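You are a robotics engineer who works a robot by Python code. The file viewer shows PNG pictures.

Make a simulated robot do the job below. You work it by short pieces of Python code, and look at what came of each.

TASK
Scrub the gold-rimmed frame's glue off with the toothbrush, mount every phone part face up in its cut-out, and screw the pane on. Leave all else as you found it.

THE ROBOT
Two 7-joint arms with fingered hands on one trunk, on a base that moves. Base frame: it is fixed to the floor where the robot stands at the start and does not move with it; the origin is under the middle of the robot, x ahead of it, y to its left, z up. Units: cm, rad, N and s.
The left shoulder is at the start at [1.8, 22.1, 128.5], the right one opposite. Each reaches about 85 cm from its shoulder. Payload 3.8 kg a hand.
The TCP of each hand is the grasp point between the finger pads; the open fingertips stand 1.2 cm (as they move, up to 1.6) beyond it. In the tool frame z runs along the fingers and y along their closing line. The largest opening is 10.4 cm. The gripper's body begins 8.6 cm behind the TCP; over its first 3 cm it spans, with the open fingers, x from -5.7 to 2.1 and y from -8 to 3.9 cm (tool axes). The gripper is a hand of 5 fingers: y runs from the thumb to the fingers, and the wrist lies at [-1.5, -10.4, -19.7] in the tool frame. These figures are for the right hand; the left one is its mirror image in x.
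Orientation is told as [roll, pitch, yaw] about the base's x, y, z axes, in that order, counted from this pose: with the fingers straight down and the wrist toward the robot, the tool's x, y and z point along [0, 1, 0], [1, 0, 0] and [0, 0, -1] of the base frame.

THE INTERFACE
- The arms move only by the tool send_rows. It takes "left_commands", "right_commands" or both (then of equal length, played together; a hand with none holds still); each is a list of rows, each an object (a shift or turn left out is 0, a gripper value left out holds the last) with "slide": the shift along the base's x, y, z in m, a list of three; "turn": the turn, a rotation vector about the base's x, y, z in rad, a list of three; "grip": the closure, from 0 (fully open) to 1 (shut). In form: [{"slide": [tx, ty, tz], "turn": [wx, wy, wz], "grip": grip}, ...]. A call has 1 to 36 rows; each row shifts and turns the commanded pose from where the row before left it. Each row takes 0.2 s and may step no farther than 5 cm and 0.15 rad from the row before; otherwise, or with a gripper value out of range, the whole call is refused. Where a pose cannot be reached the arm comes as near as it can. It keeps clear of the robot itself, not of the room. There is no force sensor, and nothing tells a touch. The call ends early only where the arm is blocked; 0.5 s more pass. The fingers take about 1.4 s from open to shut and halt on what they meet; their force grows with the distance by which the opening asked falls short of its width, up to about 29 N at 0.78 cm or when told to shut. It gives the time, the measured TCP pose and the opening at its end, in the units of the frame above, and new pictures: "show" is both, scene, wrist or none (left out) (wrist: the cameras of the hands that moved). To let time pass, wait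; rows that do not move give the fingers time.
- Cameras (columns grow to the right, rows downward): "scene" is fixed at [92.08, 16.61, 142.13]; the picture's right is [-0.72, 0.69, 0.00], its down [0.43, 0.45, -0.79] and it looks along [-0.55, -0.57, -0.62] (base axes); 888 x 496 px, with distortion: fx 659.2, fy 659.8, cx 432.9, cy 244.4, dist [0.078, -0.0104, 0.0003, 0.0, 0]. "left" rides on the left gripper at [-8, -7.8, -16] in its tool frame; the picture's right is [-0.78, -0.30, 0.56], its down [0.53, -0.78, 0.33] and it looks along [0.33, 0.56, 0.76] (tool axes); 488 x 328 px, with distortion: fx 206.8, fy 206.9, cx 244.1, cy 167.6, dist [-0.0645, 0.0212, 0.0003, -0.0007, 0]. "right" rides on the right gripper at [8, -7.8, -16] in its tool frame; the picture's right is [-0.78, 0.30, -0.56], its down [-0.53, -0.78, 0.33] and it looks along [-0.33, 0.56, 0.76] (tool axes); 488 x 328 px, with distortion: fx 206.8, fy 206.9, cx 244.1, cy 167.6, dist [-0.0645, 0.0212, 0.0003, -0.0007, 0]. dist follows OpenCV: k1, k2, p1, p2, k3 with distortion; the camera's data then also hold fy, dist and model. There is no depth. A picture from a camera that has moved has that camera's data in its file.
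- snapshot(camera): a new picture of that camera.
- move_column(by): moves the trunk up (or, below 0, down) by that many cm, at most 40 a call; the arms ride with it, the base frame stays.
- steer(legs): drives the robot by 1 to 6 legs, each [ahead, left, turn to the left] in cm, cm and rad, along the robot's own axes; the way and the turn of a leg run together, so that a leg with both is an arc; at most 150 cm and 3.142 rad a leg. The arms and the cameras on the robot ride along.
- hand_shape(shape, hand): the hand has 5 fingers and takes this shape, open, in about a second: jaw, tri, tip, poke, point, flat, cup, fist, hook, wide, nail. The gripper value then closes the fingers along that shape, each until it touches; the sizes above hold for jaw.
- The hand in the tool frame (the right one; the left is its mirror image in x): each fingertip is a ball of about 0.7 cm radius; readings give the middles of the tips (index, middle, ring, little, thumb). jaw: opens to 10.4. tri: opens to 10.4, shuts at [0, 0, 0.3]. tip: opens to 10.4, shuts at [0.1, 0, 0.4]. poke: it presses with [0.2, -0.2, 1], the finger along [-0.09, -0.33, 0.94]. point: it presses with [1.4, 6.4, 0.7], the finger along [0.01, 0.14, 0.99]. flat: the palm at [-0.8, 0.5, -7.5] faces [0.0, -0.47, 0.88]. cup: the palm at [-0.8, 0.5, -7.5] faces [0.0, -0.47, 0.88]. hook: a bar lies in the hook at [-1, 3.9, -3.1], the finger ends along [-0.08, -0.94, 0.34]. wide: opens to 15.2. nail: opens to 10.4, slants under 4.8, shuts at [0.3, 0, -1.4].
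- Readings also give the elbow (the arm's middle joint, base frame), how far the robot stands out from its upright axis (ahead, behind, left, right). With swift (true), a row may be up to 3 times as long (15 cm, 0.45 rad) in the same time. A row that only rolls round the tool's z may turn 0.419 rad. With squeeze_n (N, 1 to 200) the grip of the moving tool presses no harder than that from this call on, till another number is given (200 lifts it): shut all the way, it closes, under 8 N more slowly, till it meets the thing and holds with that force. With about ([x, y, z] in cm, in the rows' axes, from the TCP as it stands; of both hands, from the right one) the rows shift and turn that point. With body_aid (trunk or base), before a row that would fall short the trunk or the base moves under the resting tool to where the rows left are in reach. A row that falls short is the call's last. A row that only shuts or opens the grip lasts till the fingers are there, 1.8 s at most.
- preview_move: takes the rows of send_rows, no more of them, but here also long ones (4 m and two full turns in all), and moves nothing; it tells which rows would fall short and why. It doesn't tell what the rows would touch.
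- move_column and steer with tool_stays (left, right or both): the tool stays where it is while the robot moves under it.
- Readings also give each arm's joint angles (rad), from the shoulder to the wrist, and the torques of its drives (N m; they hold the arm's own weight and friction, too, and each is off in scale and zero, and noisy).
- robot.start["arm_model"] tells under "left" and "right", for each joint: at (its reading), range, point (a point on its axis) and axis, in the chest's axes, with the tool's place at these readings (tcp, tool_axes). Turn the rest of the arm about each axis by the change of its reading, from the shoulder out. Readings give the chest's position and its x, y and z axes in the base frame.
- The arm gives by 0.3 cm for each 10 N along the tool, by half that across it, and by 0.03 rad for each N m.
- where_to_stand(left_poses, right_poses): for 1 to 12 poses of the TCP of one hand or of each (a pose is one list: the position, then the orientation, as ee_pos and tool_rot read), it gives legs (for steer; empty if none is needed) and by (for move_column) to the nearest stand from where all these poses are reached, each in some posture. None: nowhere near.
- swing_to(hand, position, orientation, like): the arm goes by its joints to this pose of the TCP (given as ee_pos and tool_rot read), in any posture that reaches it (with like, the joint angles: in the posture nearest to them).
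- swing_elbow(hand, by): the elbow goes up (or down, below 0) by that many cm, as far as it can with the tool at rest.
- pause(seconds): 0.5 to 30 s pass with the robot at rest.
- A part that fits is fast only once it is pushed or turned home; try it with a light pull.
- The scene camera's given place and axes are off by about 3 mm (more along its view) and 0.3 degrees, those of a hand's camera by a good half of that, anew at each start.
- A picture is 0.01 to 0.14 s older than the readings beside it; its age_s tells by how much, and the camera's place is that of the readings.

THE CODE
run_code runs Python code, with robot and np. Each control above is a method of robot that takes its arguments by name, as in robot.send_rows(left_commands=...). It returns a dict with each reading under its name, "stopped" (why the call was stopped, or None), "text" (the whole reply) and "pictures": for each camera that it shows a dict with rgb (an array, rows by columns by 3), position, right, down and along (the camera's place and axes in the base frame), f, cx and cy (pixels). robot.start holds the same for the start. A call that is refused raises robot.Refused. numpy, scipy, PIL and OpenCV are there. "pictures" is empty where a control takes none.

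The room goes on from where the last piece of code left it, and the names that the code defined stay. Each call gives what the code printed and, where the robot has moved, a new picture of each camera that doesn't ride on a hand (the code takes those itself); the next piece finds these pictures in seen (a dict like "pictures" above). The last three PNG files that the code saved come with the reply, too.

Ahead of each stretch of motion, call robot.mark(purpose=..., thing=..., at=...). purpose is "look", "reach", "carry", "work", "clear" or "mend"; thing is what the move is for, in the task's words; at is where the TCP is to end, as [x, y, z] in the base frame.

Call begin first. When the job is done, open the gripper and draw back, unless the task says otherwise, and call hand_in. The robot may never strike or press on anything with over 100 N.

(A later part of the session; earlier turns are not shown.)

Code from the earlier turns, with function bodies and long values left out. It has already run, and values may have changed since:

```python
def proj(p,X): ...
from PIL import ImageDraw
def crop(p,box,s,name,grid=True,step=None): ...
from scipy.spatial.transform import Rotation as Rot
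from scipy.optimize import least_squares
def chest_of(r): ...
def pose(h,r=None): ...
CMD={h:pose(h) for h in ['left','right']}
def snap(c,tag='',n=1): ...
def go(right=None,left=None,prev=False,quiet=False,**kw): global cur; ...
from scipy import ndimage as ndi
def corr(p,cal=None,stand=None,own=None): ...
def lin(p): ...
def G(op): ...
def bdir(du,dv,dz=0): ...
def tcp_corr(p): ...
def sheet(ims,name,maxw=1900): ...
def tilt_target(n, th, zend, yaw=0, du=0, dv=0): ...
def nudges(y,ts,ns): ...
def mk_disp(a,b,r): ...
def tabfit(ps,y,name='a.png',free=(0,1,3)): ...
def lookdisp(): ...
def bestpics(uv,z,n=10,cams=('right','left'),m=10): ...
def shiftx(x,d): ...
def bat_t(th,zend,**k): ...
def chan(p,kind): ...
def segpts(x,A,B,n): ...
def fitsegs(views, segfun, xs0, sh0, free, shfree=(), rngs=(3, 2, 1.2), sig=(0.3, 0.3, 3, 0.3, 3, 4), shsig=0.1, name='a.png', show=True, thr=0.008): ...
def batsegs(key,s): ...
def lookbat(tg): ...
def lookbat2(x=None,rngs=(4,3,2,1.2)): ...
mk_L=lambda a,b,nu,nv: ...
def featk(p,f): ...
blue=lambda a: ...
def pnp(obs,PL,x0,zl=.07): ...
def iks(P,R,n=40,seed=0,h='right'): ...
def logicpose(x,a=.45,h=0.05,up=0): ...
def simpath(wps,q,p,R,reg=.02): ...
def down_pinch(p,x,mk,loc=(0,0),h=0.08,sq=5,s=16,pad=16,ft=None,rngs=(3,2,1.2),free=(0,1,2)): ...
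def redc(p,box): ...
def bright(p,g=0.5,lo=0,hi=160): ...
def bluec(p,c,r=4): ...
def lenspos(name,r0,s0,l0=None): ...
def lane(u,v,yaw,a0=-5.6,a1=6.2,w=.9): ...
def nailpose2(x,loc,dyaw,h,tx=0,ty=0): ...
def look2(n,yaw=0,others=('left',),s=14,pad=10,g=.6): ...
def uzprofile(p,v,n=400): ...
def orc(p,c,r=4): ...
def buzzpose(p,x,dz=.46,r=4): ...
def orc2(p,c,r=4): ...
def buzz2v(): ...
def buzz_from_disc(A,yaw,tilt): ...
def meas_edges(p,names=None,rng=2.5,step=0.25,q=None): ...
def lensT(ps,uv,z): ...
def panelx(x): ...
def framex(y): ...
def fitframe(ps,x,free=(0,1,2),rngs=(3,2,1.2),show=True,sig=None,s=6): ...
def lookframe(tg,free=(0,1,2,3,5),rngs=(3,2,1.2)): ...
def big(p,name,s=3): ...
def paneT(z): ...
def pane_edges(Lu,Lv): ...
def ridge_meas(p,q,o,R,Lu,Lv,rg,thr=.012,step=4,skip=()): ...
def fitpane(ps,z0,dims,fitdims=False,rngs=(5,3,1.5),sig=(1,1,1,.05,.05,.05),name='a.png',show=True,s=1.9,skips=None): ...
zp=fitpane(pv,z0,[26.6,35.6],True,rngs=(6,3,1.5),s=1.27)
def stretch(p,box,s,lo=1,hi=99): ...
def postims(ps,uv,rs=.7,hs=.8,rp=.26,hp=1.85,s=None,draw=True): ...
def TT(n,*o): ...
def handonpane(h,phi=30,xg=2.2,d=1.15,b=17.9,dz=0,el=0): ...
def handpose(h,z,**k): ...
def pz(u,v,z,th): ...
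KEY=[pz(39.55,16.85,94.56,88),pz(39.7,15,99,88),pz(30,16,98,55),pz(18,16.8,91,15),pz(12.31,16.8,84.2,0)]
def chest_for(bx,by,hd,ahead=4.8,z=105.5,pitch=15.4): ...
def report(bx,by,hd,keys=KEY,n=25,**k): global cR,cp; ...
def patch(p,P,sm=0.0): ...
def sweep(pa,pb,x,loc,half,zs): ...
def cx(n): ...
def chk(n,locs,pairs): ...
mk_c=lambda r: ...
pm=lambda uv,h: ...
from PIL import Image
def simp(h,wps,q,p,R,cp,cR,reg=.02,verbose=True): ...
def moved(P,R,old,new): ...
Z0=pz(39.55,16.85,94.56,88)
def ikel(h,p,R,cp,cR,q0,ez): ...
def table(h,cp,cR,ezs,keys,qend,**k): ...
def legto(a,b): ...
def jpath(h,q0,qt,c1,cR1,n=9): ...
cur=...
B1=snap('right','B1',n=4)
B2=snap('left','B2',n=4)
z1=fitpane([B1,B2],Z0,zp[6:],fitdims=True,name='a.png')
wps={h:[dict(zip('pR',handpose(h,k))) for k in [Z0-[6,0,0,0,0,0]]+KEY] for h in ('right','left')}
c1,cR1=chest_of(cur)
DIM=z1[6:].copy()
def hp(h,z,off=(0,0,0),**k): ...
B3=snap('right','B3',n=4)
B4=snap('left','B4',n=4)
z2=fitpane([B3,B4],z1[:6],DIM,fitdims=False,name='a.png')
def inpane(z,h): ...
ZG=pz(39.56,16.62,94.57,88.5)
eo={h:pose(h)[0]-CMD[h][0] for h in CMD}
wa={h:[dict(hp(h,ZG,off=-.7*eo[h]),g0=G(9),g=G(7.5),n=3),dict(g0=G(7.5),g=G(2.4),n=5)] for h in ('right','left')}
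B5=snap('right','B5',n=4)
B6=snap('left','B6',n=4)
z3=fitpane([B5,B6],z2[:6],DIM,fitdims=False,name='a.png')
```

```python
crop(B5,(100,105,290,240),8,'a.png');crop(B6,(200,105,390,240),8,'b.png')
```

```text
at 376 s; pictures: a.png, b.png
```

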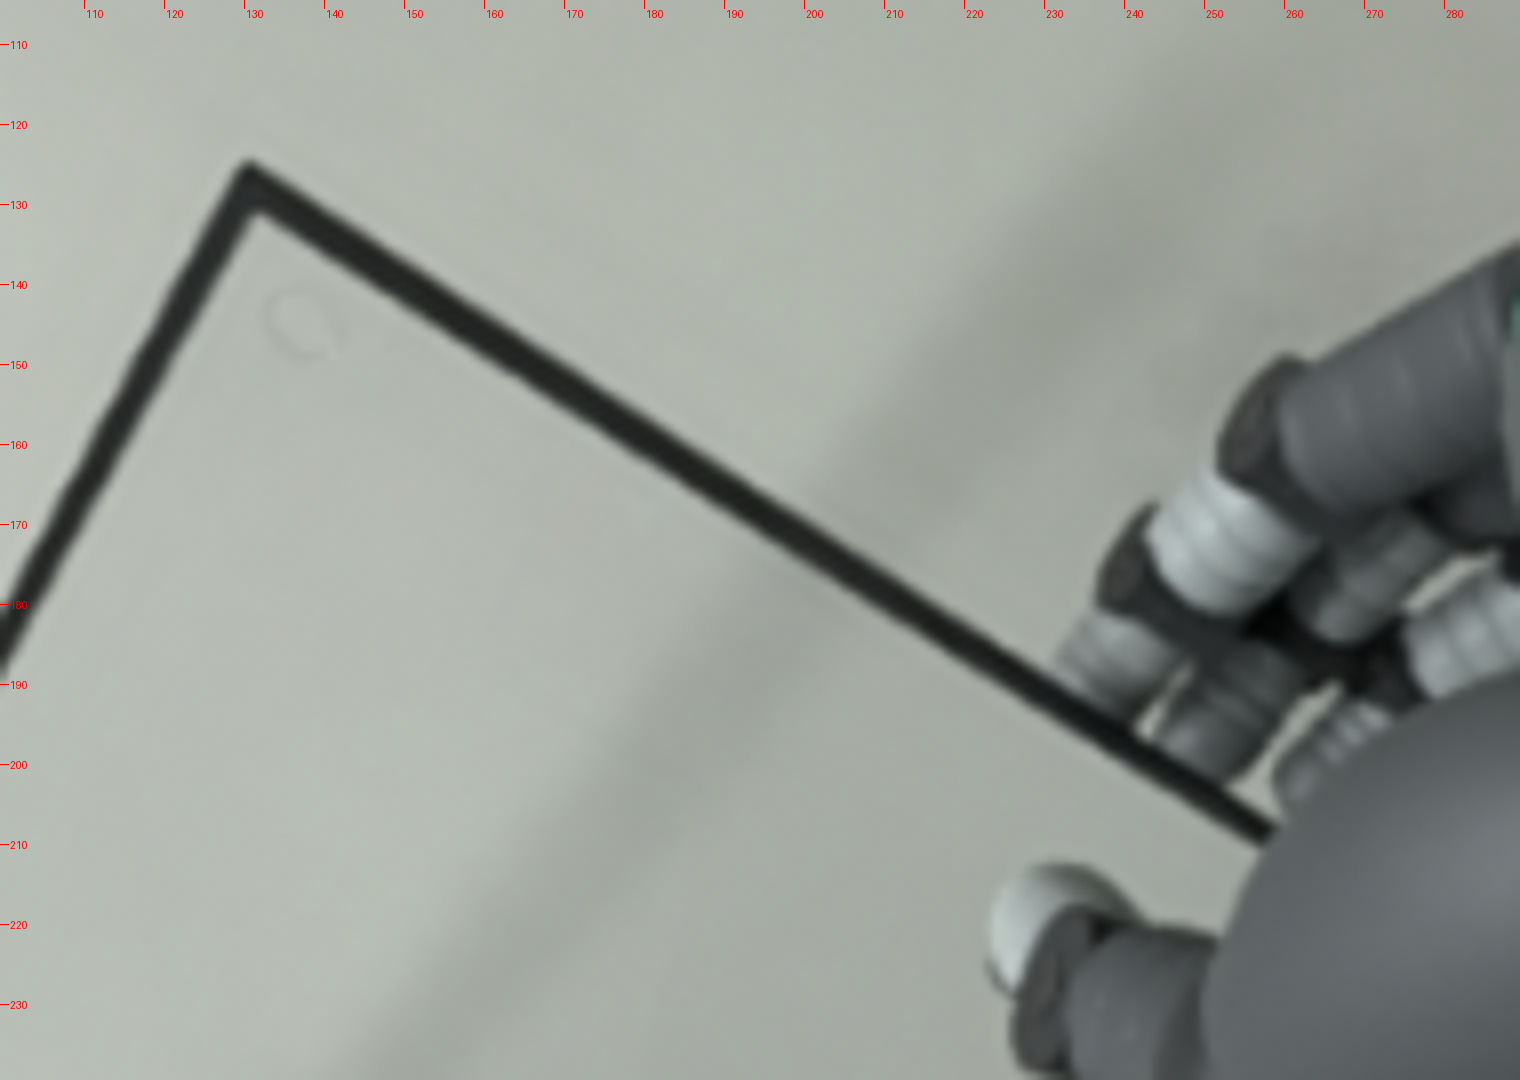

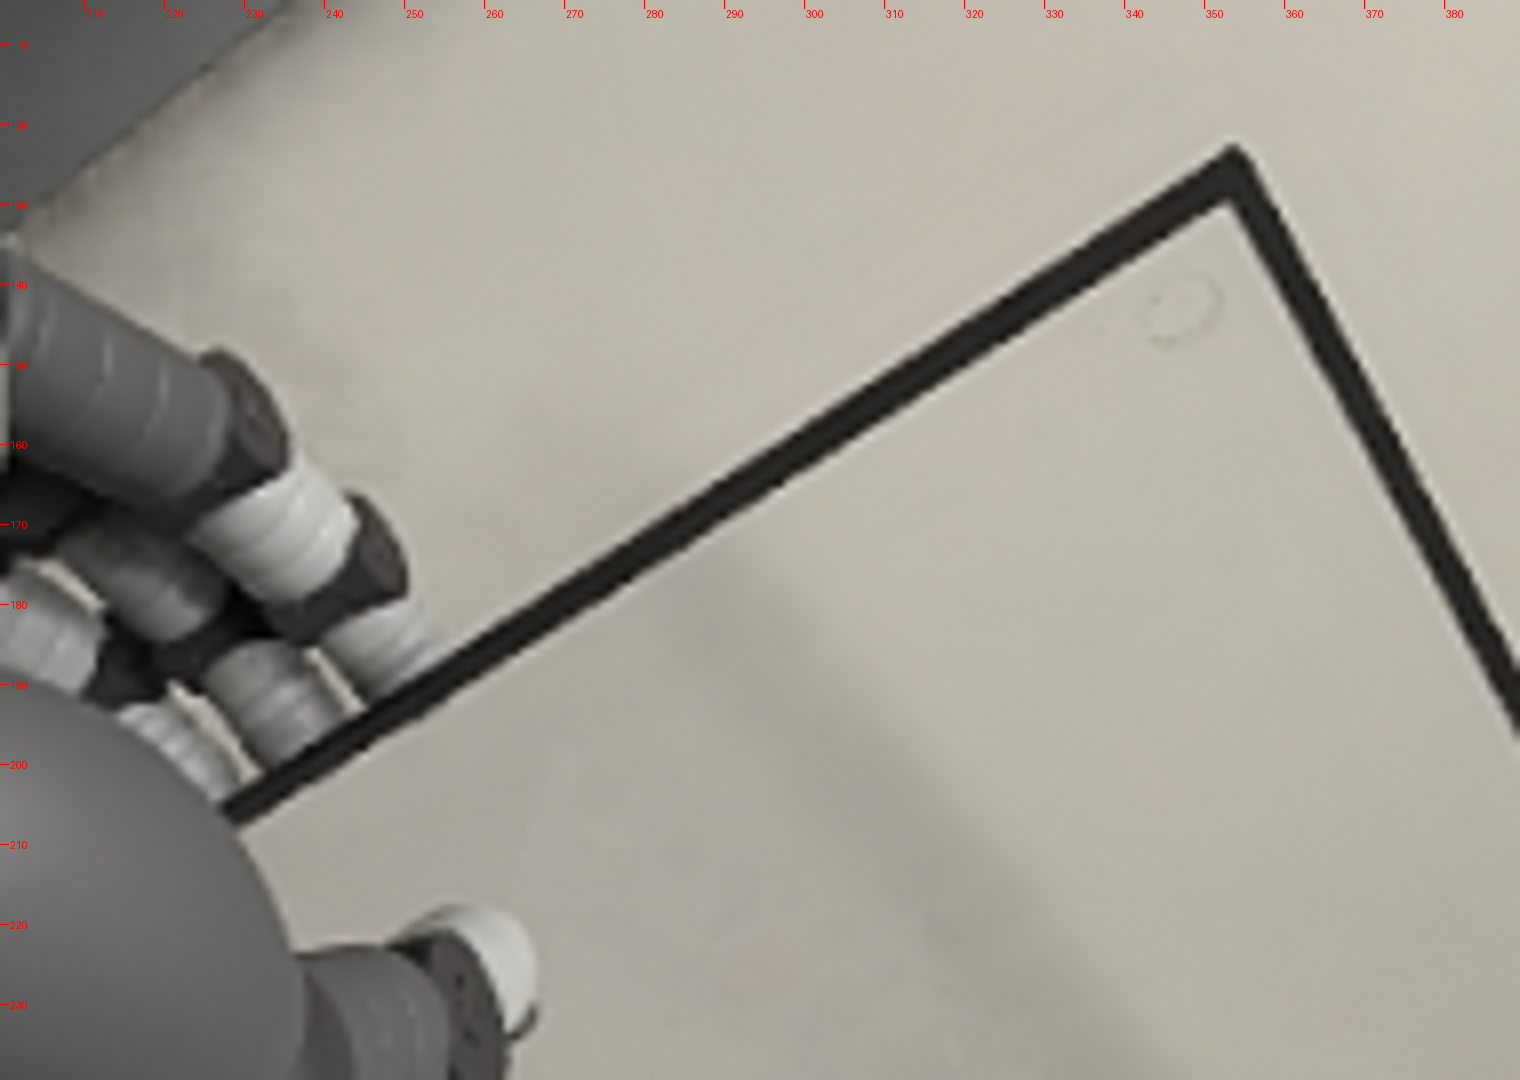

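```python
def rim_edges(L,W): 
    a,b=L/2,W/2
    return np.array([[(a,-b),(a,b)],[(-a,-b),(a,-b)],[(-a,b),(a,b)],[(-a,-b),(-a,b)]],float)  # far/top, right, left, near/bottom
def band_meas(p,q,o,R,L,W,rg,step=.4,dark=.27,ends=.6):
    if 'g' not in p: p['g']=ndi.spline_filter(lin(p),3)
    g=p['g'];H,Wd=g.shape;out=[]
    for k,(a,b) in enumerate(rim_edges(L,W)):
        ln=np.linalg.norm(b-a);e=(b-a)/ln;nrm=np.array([-e[1],e[0],0])
        ss=np.arange(ends,ln-ends,step);P=o+np.c_[a+ss[:,None]*e,np.zeros(len(ss))]@R.T
        uv=proj(q,P);ut=proj(q,P+.05*R@np.r_[e,0])-uv;u1=proj(q,P+.05*R@nrm)-uv;u3=proj(q,P+.05*R[:,2])-uv
        for j in range(len(ss)):
            if not(8<uv[j,0]<Wd-8 and 8<uv[j,1]<H-8): continue
            t=ut[j]/np.linalg.norm(ut[j]);n=np.array([-t[1],t[0]]);s1,s3=abs(n@u1[j])/.05,abs(n@u3[j])/.05;wp=RIMW*s1+RIMT*s3
            ts=np.arange(-rg-wp/2-5,rg+wp/2+5.01,.25)
            pr=np.mean([ndi.map_coordinates(g,((uv[j]+t*w)[None]+ts[:,None]*n)[:,::-1].T,order=3,prefilter=False) for w in(-.7,0,.7)],0)
            hw=max(1,int(round(wp*2)));sm=ndi.uniform_filter1d(pr,max(3,2*hw-3));ok=np.where(np.abs(ts)<=rg)[0]
            i0=np.clip(ok-hw-8,0,len(ts)-1);i1=np.clip(ok+hw+8,0,len(ts)-1);sc=np.minimum(pr[i0],pr[i1])-sm[ok];m=ok[np.argmax(sc)]
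            lo=pr[m-hw:m+hw+1].min();b0=pr[max(m-hw-12,0):m-hw-6];b1=pr[m+hw+7:m+hw+13]
            if len(b0)<3 or len(b1)<3: continue
            h0,h1=b0.mean(),b1.mean()
            if min(h0,h1)-lo<.16 or lo>dark+max(0,2.5-wp)*.16 or np.ptp(b0)>.09 or np.ptp(b1)>.09: continue
            base=min(lo,.15)
            def cross(d,hh):
                th=(hh+max(base,lo))/2;i=m+int(np.argmin(pr[m-1:m+2]))-1
                if pr[i]>=th: return None
                while 0<i<len(ts)-1 and pr[i]<th: i+=d
                if pr[i]<th: return None
                return ts[i-d]+d*.25*(th-pr[i-d])/(pr[i]-pr[i-d])
            c0,c1=cross(-1,h0),cross(1,h1)
            if c0 is None or c1 is None or abs((c1-c0)-max(wp,1.8))>1.3: continue
            out.append((k,ss[j]/ln,*(uv[j]+n*(c0+c1)/2),*n,c1-c0,s1,s3))
    return np.array(out).reshape(-1,9)
RIMW,RIMT=.2,.3
def rimres(q,M,o,R,L,W):
    if len(M)==0: return np.zeros(0)
    e=rim_edges(L,W)[M[:,0].astype(int)];X=e[:,0]+(e[:,1]-e[:,0])*M[:,1:2];uv=proj(q,o+np.c_[X,np.zeros(len(X))]@R.T).reshape(-1,2)
    return ((uv-M[:,2:4])*M[:,4:6]).sum(1)
def fitp(ps,z0,dims,fitdims=False,rngs=(5,2.5,1.2),sig=(1,1,1,.05,.05,.05),name='a.png',s=1.9,verbose=True,qs=None):
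    z=np.r_[np.array(z0,float)[:6],dims];zi=z.copy();qs=qs or [corr(p) for p in ps];n=8 if fitdims else 6;sg=np.r_[sig,.5,.5]
    for rg in rngs:
        o,R=paneT(z);Ms=[band_meas(p,q,o,R,z[6],z[7],rg) for p,q in zip(ps,qs)]
        def f(y,raw=False):
            zz=z.copy();zz[:n]=y;o,R=paneT(zz);r=[rimres(q,M,o,R,zz[6],zz[7]) for q,M in zip(qs,Ms)]
            return r if raw else np.r_[np.arcsinh(np.concatenate(r)/.25)*.5,(y-zi[:n])/sg[:n]]
        so=least_squares(f,z[:n],loss='soft_l1',x_scale=sg[:n]);z[:n]=so.x
    rs=f(z[:n],True)
    for p,M in zip(ps,Ms): p['M']=M
    if verbose:
        print('pane',np.round(z[:3],3),'deg',np.round(np.degrees(z[3:6]),2),np.round(z[6:],3))
        for p,M,r in zip(ps,Ms,rs): print('  ',p['cam'],p['tag'],[(int((M[:,0]==e).sum()),round(float(np.median(r[M[:,0]==e])),2) if (M[:,0]==e).any() else None) for e in range(4)],'mad %.2f'%np.median(np.abs(r)) if len(r) else '')
    if name:
        ims=[]
        for p,q,M in zip(ps,qs,Ms):
            H,W=p['rgb'].shape[:2];ss=s if p['cam']!='scene' else s*488/888;im=Image.fromarray(p['rgb']).resize((int(W*ss),int(H*ss)),Image.BICUBIC);d=ImageDraw.Draw(im)
            for a,b in (M[:,2:4]+.5)*ss: d.ellipse([a-1.2,b-1.2,a+1.2,b+1.2],fill=(255,0,0))
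            ims.append(im)
        sheet(ims,name)
    return z
za=fitp([B1,B2],z1,DIM,True,name=None)
zb=fitp([B3,B4],z1,DIM,True,name=None)
zc=fitp([B5,B6],z1,DIM,True,name=None)
zd=fitp([B1,B2,B3,B4,B5,B6],z1,DIM,True)
for cam in('right','left'):
    M=np.concatenate([p['M'] for p in [B1,B2,B3,B4,B5,B6] if p['cam']==cam]);M=M[M[:,6]>2.6]
    print(cam,len(M),np.linalg.lstsq(M[:,7:9],M[:,6],rcond=None)[0],np.linalg.lstsq(np.c_[M[:,7:9],np.ones(len(M))],M[:,6],rcond=None)[0])
```

```text
pane [39.834 16.656 94.588] deg [ -0.11 -87.39  -0.12] [26.59 35.61]
   right B1 [(83, -0.05), (33, 0.01), (5, 0.01), (20, -0.04)] mad 0.06
   left B2 [(86, 0.01), (59, 0.0), (34, 0.0), (15, 0.05)] mad 0.04
pane [39.928 16.666 94.459] deg [ -0.03 -87.46   0.  ] [26.803 35.748]
   right B3 [(84, 0.03), (37, 0.0), (5, 0.17), (48, 0.21)] mad 0.07
   left B4 [(86, 0.0), (29, 0.02), (37, -0.01), (51, -0.23)] mad 0.05
pane [39.868 16.564 94.513] deg [ -0.21 -87.41  -0.07] [26.84  35.714]
   right B5 [(28, 1.67), (31, -0.0), (5, 0.23), (25, 0.21)] mad 0.20
   left B6 [(86, -0.02), (13, 0.07), (30, -0.01), (27, -0.19)] mad 0.04
pane [39.871 16.608 94.525] deg [ -0.05 -87.28  -0.06] [26.688 35.688]
   right B1 [(83, -0.1), (32, 0.77), (5, 0.02), (22, -0.34)] mad 0.18
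   left B2 [(86, -0.05), (59, -0.04), (33, -0.03), (15, -0.22)] mad 0.07
   right B3 [(84, 0.11), (36, 0.01), (4, 0.29), (49, 0.17)] mad 0.13
   left B4 [(86, 0.07), (27, 0.5), (37, 0.9), (50, -0.26)] mad 0.19
   right B5 [(71, 1.44), (29, -0.14), (4, 0.13), (26, 0.42)] mad 1.19
   left B6 [(87, -0.69), (13, -0.55), (28, -0.12), (26, -0.01)] mad 0.59
right 203 [0.234 0.306] [ 0.255  0.331 -0.287]
left 263 [0.273 0.288] [ 0.294  0.316 -0.295]
at 376 s; pictures: a.png
```

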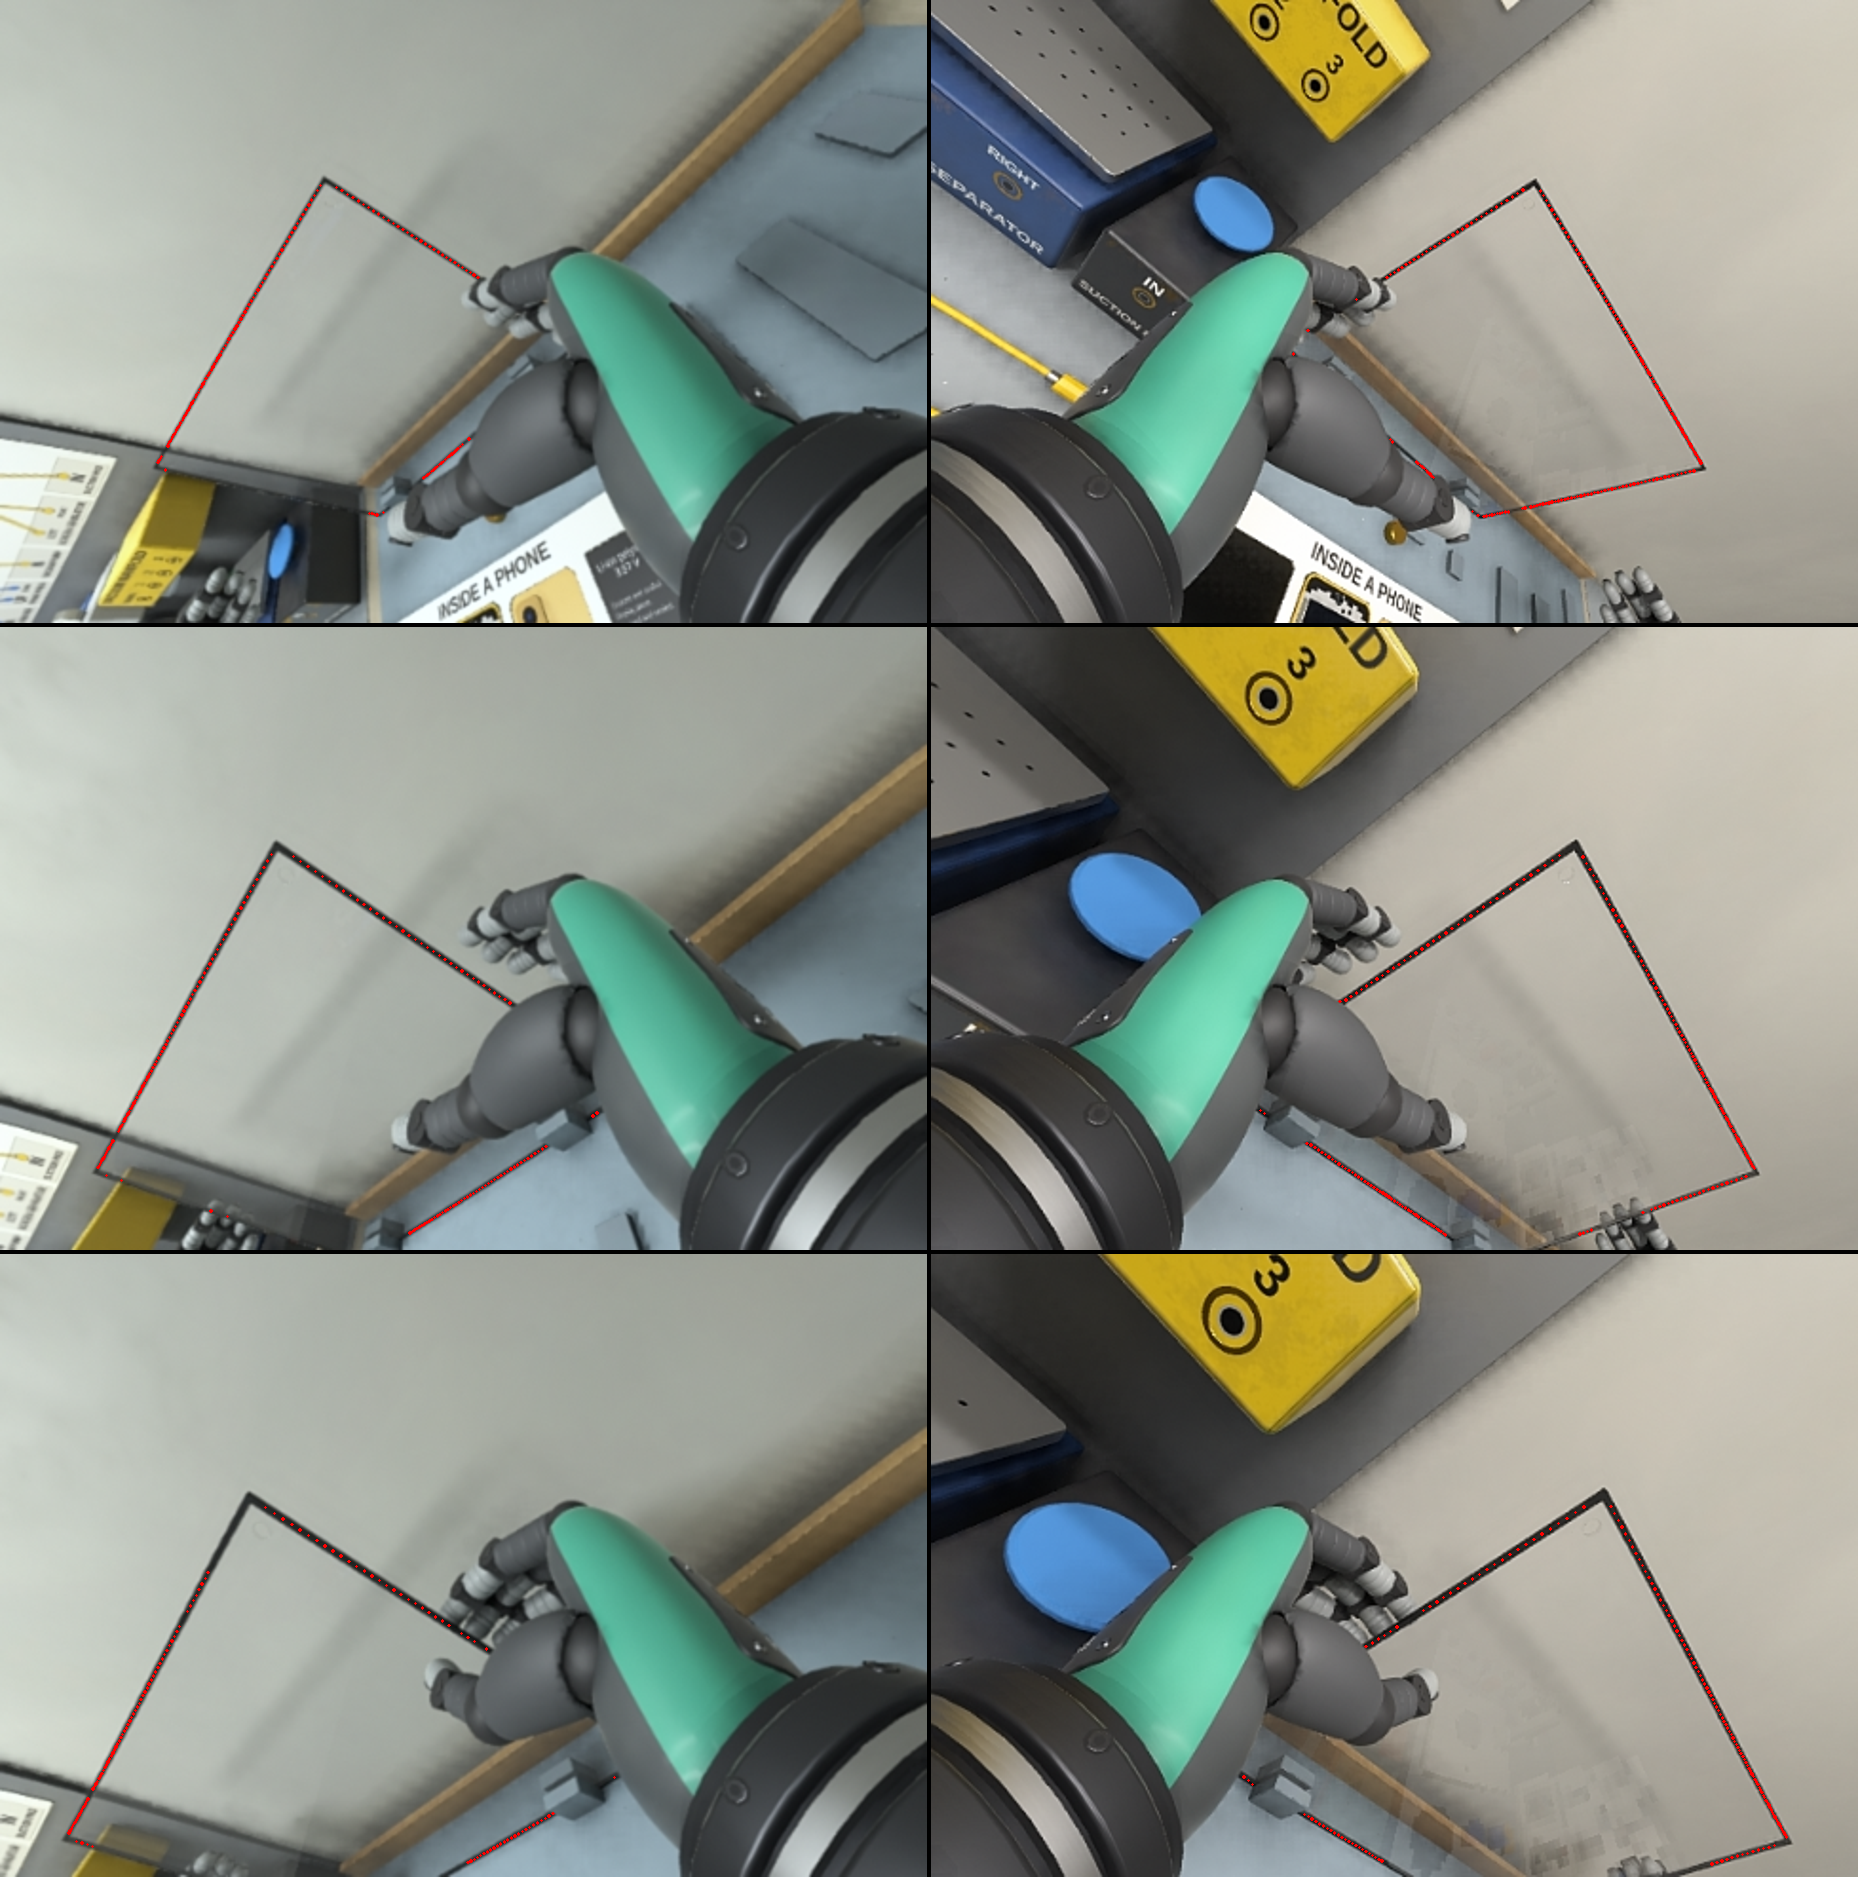

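```python
RIMW,RIMT=.3,.3;DIM=np.array([26.7,35.7])
def inpane(z,h,p=None):
    o,Rp=paneT(z);P,R=pose(h) if p is None else tcp_corr(p);W=P+np.array(cur[h+'_fingertips'])@R.T
    print(h,'tips in pane frame',np.round((W-o)@Rp,2).tolist(),'tcp',np.round((P-o)@Rp,2))
for h,p in (('right',B5),('left',B6)):
    z=fitp([p],zd,DIM,sig=(.15,.15,.15,.003,.003,.003),name=None);inpane(z,h,p)
```

```text
pane [39.878 16.603 94.365] deg [ -0.05 -87.39  -0.04] [26.7 35.7]
   right B5 [(83, -0.0), (29, -0.0), (4, 0.02), (25, -0.01)] mad 0.04
right tips in pane frame [[2.92, -17.69, -1.24], [1.28, -17.8, -1.4], [-0.37, -18.16, -1.22], [-1.93, -19.35, -0.84], [2.27, -16.15, 2.02]] tcp [  2.31 -17.2    0.52]
pane [39.835 16.594 94.583] deg [ -0.18 -87.31  -0.03] [26.7 35.7]
   left B6 [(86, -0.01), (12, -0.01), (29, -0.01), (26, 0.0)] mad 0.03
left tips in pane frame [[2.93, 17.6, -1.18], [1.27, 17.57, -1.25], [-0.41, 18.02, -1.19], [-1.96, 19.07, -0.69], [2.25, 15.7, 2.22]] tcp [ 2.3  16.97  0.62]
at 376 s; pictures: none, as the robot has not moved
```

```python
go(right=[dict(p=CMD['right'][0]+bdir(.08,.2,0),g0=G(2.4),g=G(1.0),n=3),dict(g=1.0,n=1)],left=[dict(p=CMD['left'][0]+bdir(.12,-.05,0),g0=G(2.4),g=G(1.0),n=3),dict(g=1.0,n=1)],squeeze_n=16)
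B7=snap('right','B7',n=4);B8=snap('left','B8',n=4)
ZH={}
for h,p in (('right',B7),('left',B8)):
    ZH[h]=fitp([p],pz(39.6,16.6,94.5,88.5),DIM,sig=(.3,.3,.3,.02,.02,.02),name=None);inpane(ZH[h],h,p);print(cur[h+'_fingertips'],cur[h+'_joint torques'])
sheet([crop(B7,(100,105,330,270),4,'/tmp/x.bmp'),crop(B8,(160,105,390,270),4,'/tmp/x.bmp')],'a.png')
```

```text
right t 378.4 pos [ 95.89 -26.19  96.86] err [0.11 0.06 0.07] rpy [ 89.4   1.2 -33.9] open 0.97 elbow [46.0, -49.01, 94.4] q [1.316, 0.84, -1.051, 1.482, 0.248, -0.161, 2.546] chest [25.74, -5.42, 105.08]
left t 378.4 pos [98.31  7.73 96.8 ] err [-0.05  0.1   0.11] rpy [-89.6   1.1  26.1] open 0.64 elbow [50.89, 36.0, 95.06] q [1.326, 0.883, -1.066, 1.463, 0.332, -0.11, 2.492] chest [25.74, -5.42, 105.08]
pane [39.766 16.619 94.46 ] deg [ -0.03 -87.9   -0.17] [26.7 35.7]
   right B7 [(82, 0.0), (30, 0.01), (4, -0.08), (24, 0.0)] mad 0.03
right tips in pane frame [[3.02, -17.08, -0.93], [1.34, -17.08, -0.89], [-0.36, -17.33, -0.79], [-1.91, -18.41, -0.16], [2.49, -16.57, 0.53]] tcp [  2.39 -16.9    0.16]
[[0.62, 1.04, 0.38], [-1.06, 0.99, 0.36], [-2.76, 1.01, 0.08], [-4.3, 0.98, -1.19], [0.1, -0.49, 0.11]] [14.37, 3.48, 8.22, 2.93, -0.18, 0.86, -0.04]
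pane [39.761 16.66  94.577] deg [ -0.06 -87.79  -0.06] [26.7 35.7]
   left B8 [(85, -0.0), (10, 0.0), (29, 0.01), (27, 0.01)] mad 0.04
left tips in pane frame [[2.85, 17.16, -0.68], [1.32, 17.13, -0.68], [-0.5, 17.48, -0.68], [-1.97, 18.42, -0.01], [2.39, 16.69, 0.63]] tcp [ 2.31 16.93  0.31]
[[-0.53, 0.98, 0.3], [1.0, 0.95, 0.31], [2.82, 1.1, -0.01], [4.28, 0.97, -1.18], [-0.09, -0.39, 0.05]] [12.53, 3.15, 7.37, 3.29, -0.12, 0.6, -0.12]
at 378 s; pictures: scene, a.png
```

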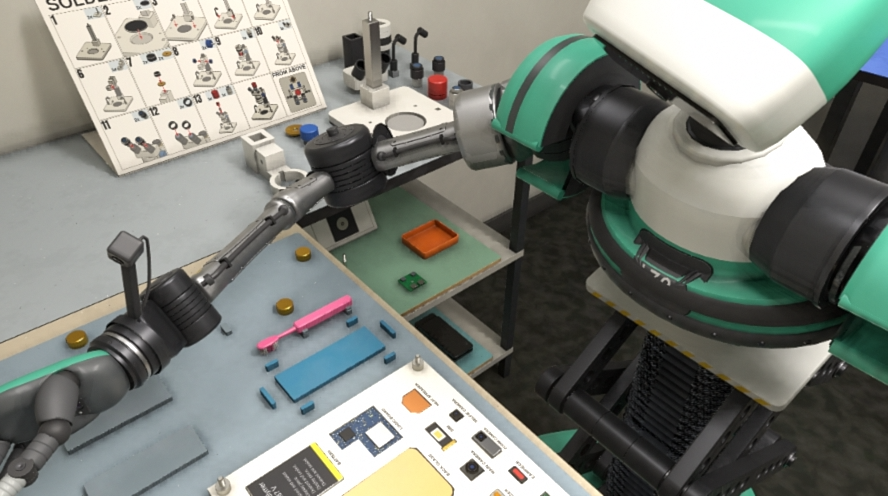

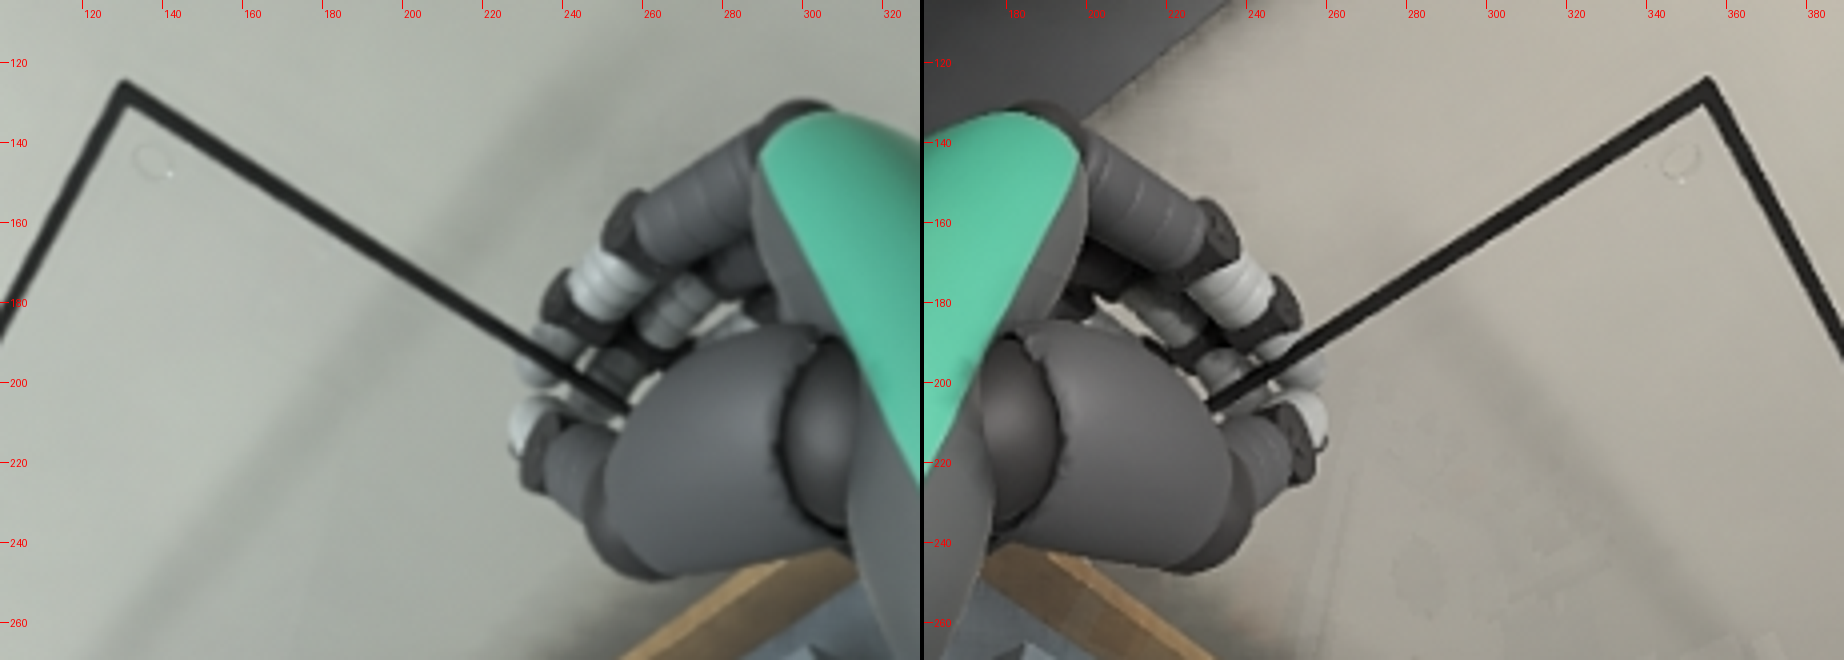

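```python
ZP=(ZH['right'][:6]+ZH['left'][:6])/2
def rebase(z):
    global REL
    o,R=paneT(z);REL={h:(R.T@(CMD[h][0]-o),R.T@CMD[h][1]) for h in CMD}
rebase(ZP)
def pmove(zs,ns,prev=False,**kw):
    w={h:[] for h in CMD}
    for z,n in zip(zs,ns):
        o,R=paneT(z)
        for h in CMD: w[h].append(dict(p=o+R@REL[h][0],R=R@REL[h][1],n=n))
    return go(right=w['right'],left=w['left'],prev=prev,**kw)
def inhand(p,z):
    o,Rp=paneT(z);P,R=tcp_corr(p);return np.round((P-o)@Rp,2),np.round(np.degrees(Rot.from_matrix(Rp.T@R@handonpane(p['cam'])[1].T).as_rotvec()),2)
print(inhand(B7,ZH['right']),inhand(B8,ZH['left']))
ZL1=ZP+[.03,-.3,1.2,0,0,0];ZL2=ZP+[.12,-2,4.7,0,0,0]
PATH=[pz(37.5,14.8,99.6,84),pz(32.5,15.3,99.3,70),pz(25.5,16.1,97,47),pz(17.5,16.7,91.5,18),pz(13.2,16.8,87.8,3),pz(12.31,16.8,86.2,0)];NS=[2,4,6,7,4,2]
pmove([ZL1,ZL2]+PATH,[2,3]+NS,prev=True)
robot.mark(purpose='carry',thing='pane',at=list(np.round(handpose('right',KEY[-1])[0],1)))
pmove([ZL1,ZL2],[2,3])
B9=snap('right','B9',n=3);B10=snap('left','B10',n=3)
for h,p in (('right',B9),('left',B10)):
    z=fitp([p],ZL2,DIM,sig=(.3,.3,.3,.02,.02,.02),name=None);print(inhand(p,z),cur[h+'_fingertips'])
sheet([Image.fromarray(p['rgb']).resize((927,623),Image.BICUBIC) for p in (B9,B10)],'a.png')
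```

```text
(array([  2.39, -16.9 ,   0.16]), array([ 0.48, -0.67, -0.08])) (array([ 2.31, 16.93,  0.31]), array([ 0.09, -0.96,  0.19]))
preview 30 every row is in reach
left fingertips at the last pose, as now bent (base frame): [[73.9, 9.8, 85.6], [72.3, 9.9, 85.5], [70.6, 10.3, 85.6], [69.1, 11.4, 86.2], [73.4, 9.3, 86.9]]
right fingertips at the last pose, as now bent (base frame): [[71.8, -24.6, 85.6], [70.1, -24.5, 85.6], [68.4, -24.5, 85.6], [66.8, -25.5, 86.3], [71.3, -24.0, 87.0]]
right t 379.8 pos [ 95.77 -28.36 101.44] err [ 0.01 -0.11 -0.05] rpy [ 89.3   1.2 -33.8] open 0.61 elbow [45.2, -50.72, 98.85] q [1.527, 0.927, -1.229, 1.494, 0.438, -0.152, 2.517] chest [25.75, -5.43, 105.08]
left t 379.8 pos [ 98.17   5.68 101.28] err [-0.17  0.05 -0.11] rpy [-89.6   1.4  26.1] open 0.62 elbow [51.92, 35.47, 97.64] q [1.47, 0.883, -1.148, 1.508, 0.435, -0.204, 2.471] chest [25.75, -5.43, 105.08]
pane [39.677 14.325 99.016] deg [  0.   -81.89   0.05] [26.7 35.7]
   right B9 [(83, -0.01), (28, -0.0), (11, -0.02), (14, 0.01)] mad 0.03
(array([  2.38, -16.97,   0.32]), array([ 0.22, -6.72, -0.15])) [[0.52, 1.15, 0.29], [-1.1, 0.88, 0.36], [-2.68, 0.92, -0.02], [-4.28, 0.68, -1.25], [0.15, -0.3, 0.11]]
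pane [39.695 14.584 99.133] deg [ -0.05 -81.69   0.21] [26.7 35.7]
   left B10 [(87, -0.0), (16, 0.01), (28, 0.0), (24, 0.01)] mad 0.03
(array([ 2.3 , 16.92,  0.37]), array([-0.1 , -6.76,  0.18])) [[-0.64, 0.99, 0.4], [0.99, 0.95, 0.36], [2.77, 0.86, -0.06], [4.28, 1.06, -1.21], [-0.16, -0.3, 0.13]]
at 380 s; pictures: scene, a.png
```

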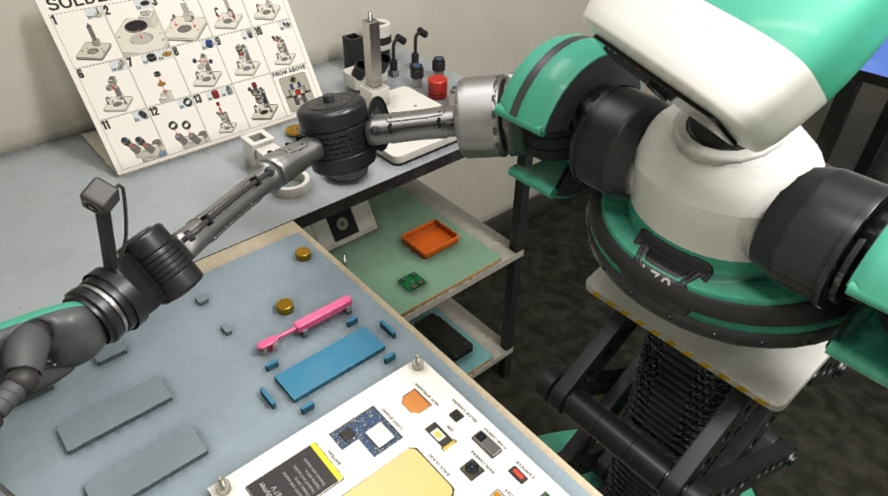

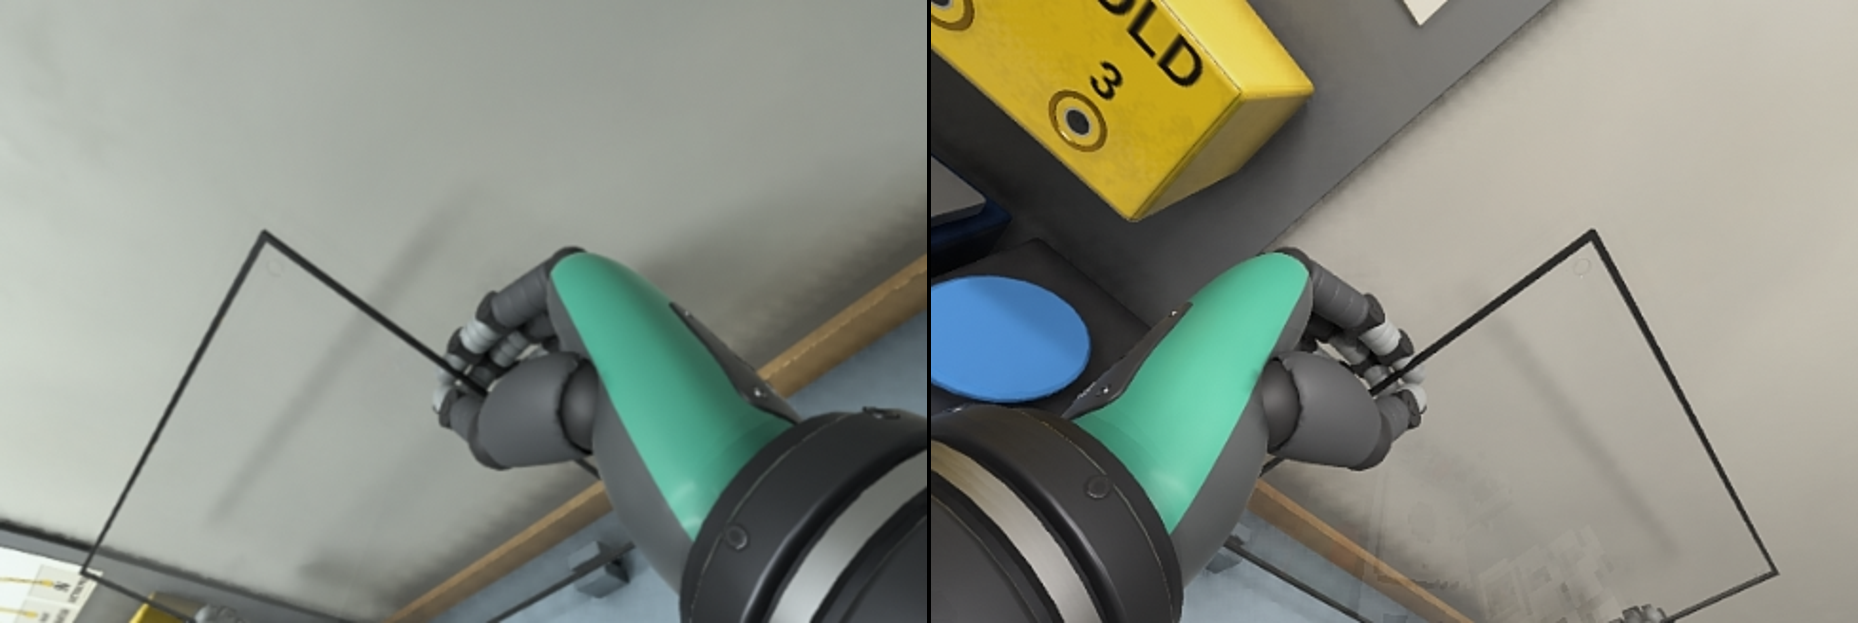

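```python
ZP=pz(39.69,14.5,99.08,81.8);rebase(ZP)
PATH=[pz(37.3,14.7,99.5,79),pz(32.3,15.2,99.3,67),pz(25.5,16.0,97.2,46),pz(17.5,16.6,92.5,19),pz(13.0,16.75,88.6,3)];NS=[2,4,6,7,5]
pmove(PATH,NS)
C1=snap('right','C1',n=3);C2=snap('left','C2',n=3)
for h,p in (('right',C1),('left',C2)):
    z=fitp([p],PATH[-1],DIM,rngs=(14,8,4,2,1.2),sig=(.3,.3,.3,.02,.1,.02),name=None);print(inhand(p,z),cur[h+'_fingertips']);ZH[h]=z
big(C1,'a.png',3);big(C2,'b.png',3)
```

```text
right t 385.2 pos [ 71.97 -24.47  89.21] err [ 0.18 -0.17 -0.03] rpy [ 19.4  58.8 -77.1] open 0.65 elbow [39.4, -54.75, 105.86] q [2.019, 1.196, -1.649, 1.967, 1.845, -1.22, 2.276] chest [25.69, -5.44, 104.75]
left t 385.2 pos [74.05  9.72 89.15] err [-0.07  0.12  0.12] rpy [-18.9  58.4  70.1] open 0.71 elbow [44.36, 42.18, 104.52] q [1.873, 1.262, -1.484, 1.96, 1.822, -1.286, 2.222] chest [25.69, -5.44, 104.75]
pane [12.98  16.687 88.924] deg [-0.75 -5.11  0.31] [26.7 35.7]
   right C1 [(59, -0.01), (8, 0.0), (9, -0.02), (1, 0.08)] mad 0.06
(array([  2.47, -16.77,  -0.1 ]), array([ 0.99, -4.83, -0.18])) [[0.62, 0.98, 0.38], [-0.98, 0.97, 0.34], [-2.69, 1.03, 0.1], [-4.18, 0.81, -1.12], [0.1, -0.41, 0.09]]
pane [13.234 16.973 88.604] deg [-0.12 -4.8   0.48] [26.7 35.7]
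   left C2 [(75, 0.0), (12, 0.01), (13, 0.01), (1, 0.03)] mad 0.04
(array([ 2.3 , 16.88,  0.33]), array([ 0.26, -4.87, -0.17])) [[-0.5, 1.03, 0.26], [1.0, 1.04, 0.3], [2.64, 1.0, -0.07], [4.1, 0.95, -1.19], [-0.05, -0.28, 0.01]]
at 385 s; pictures: scene, a.png, b.png
```

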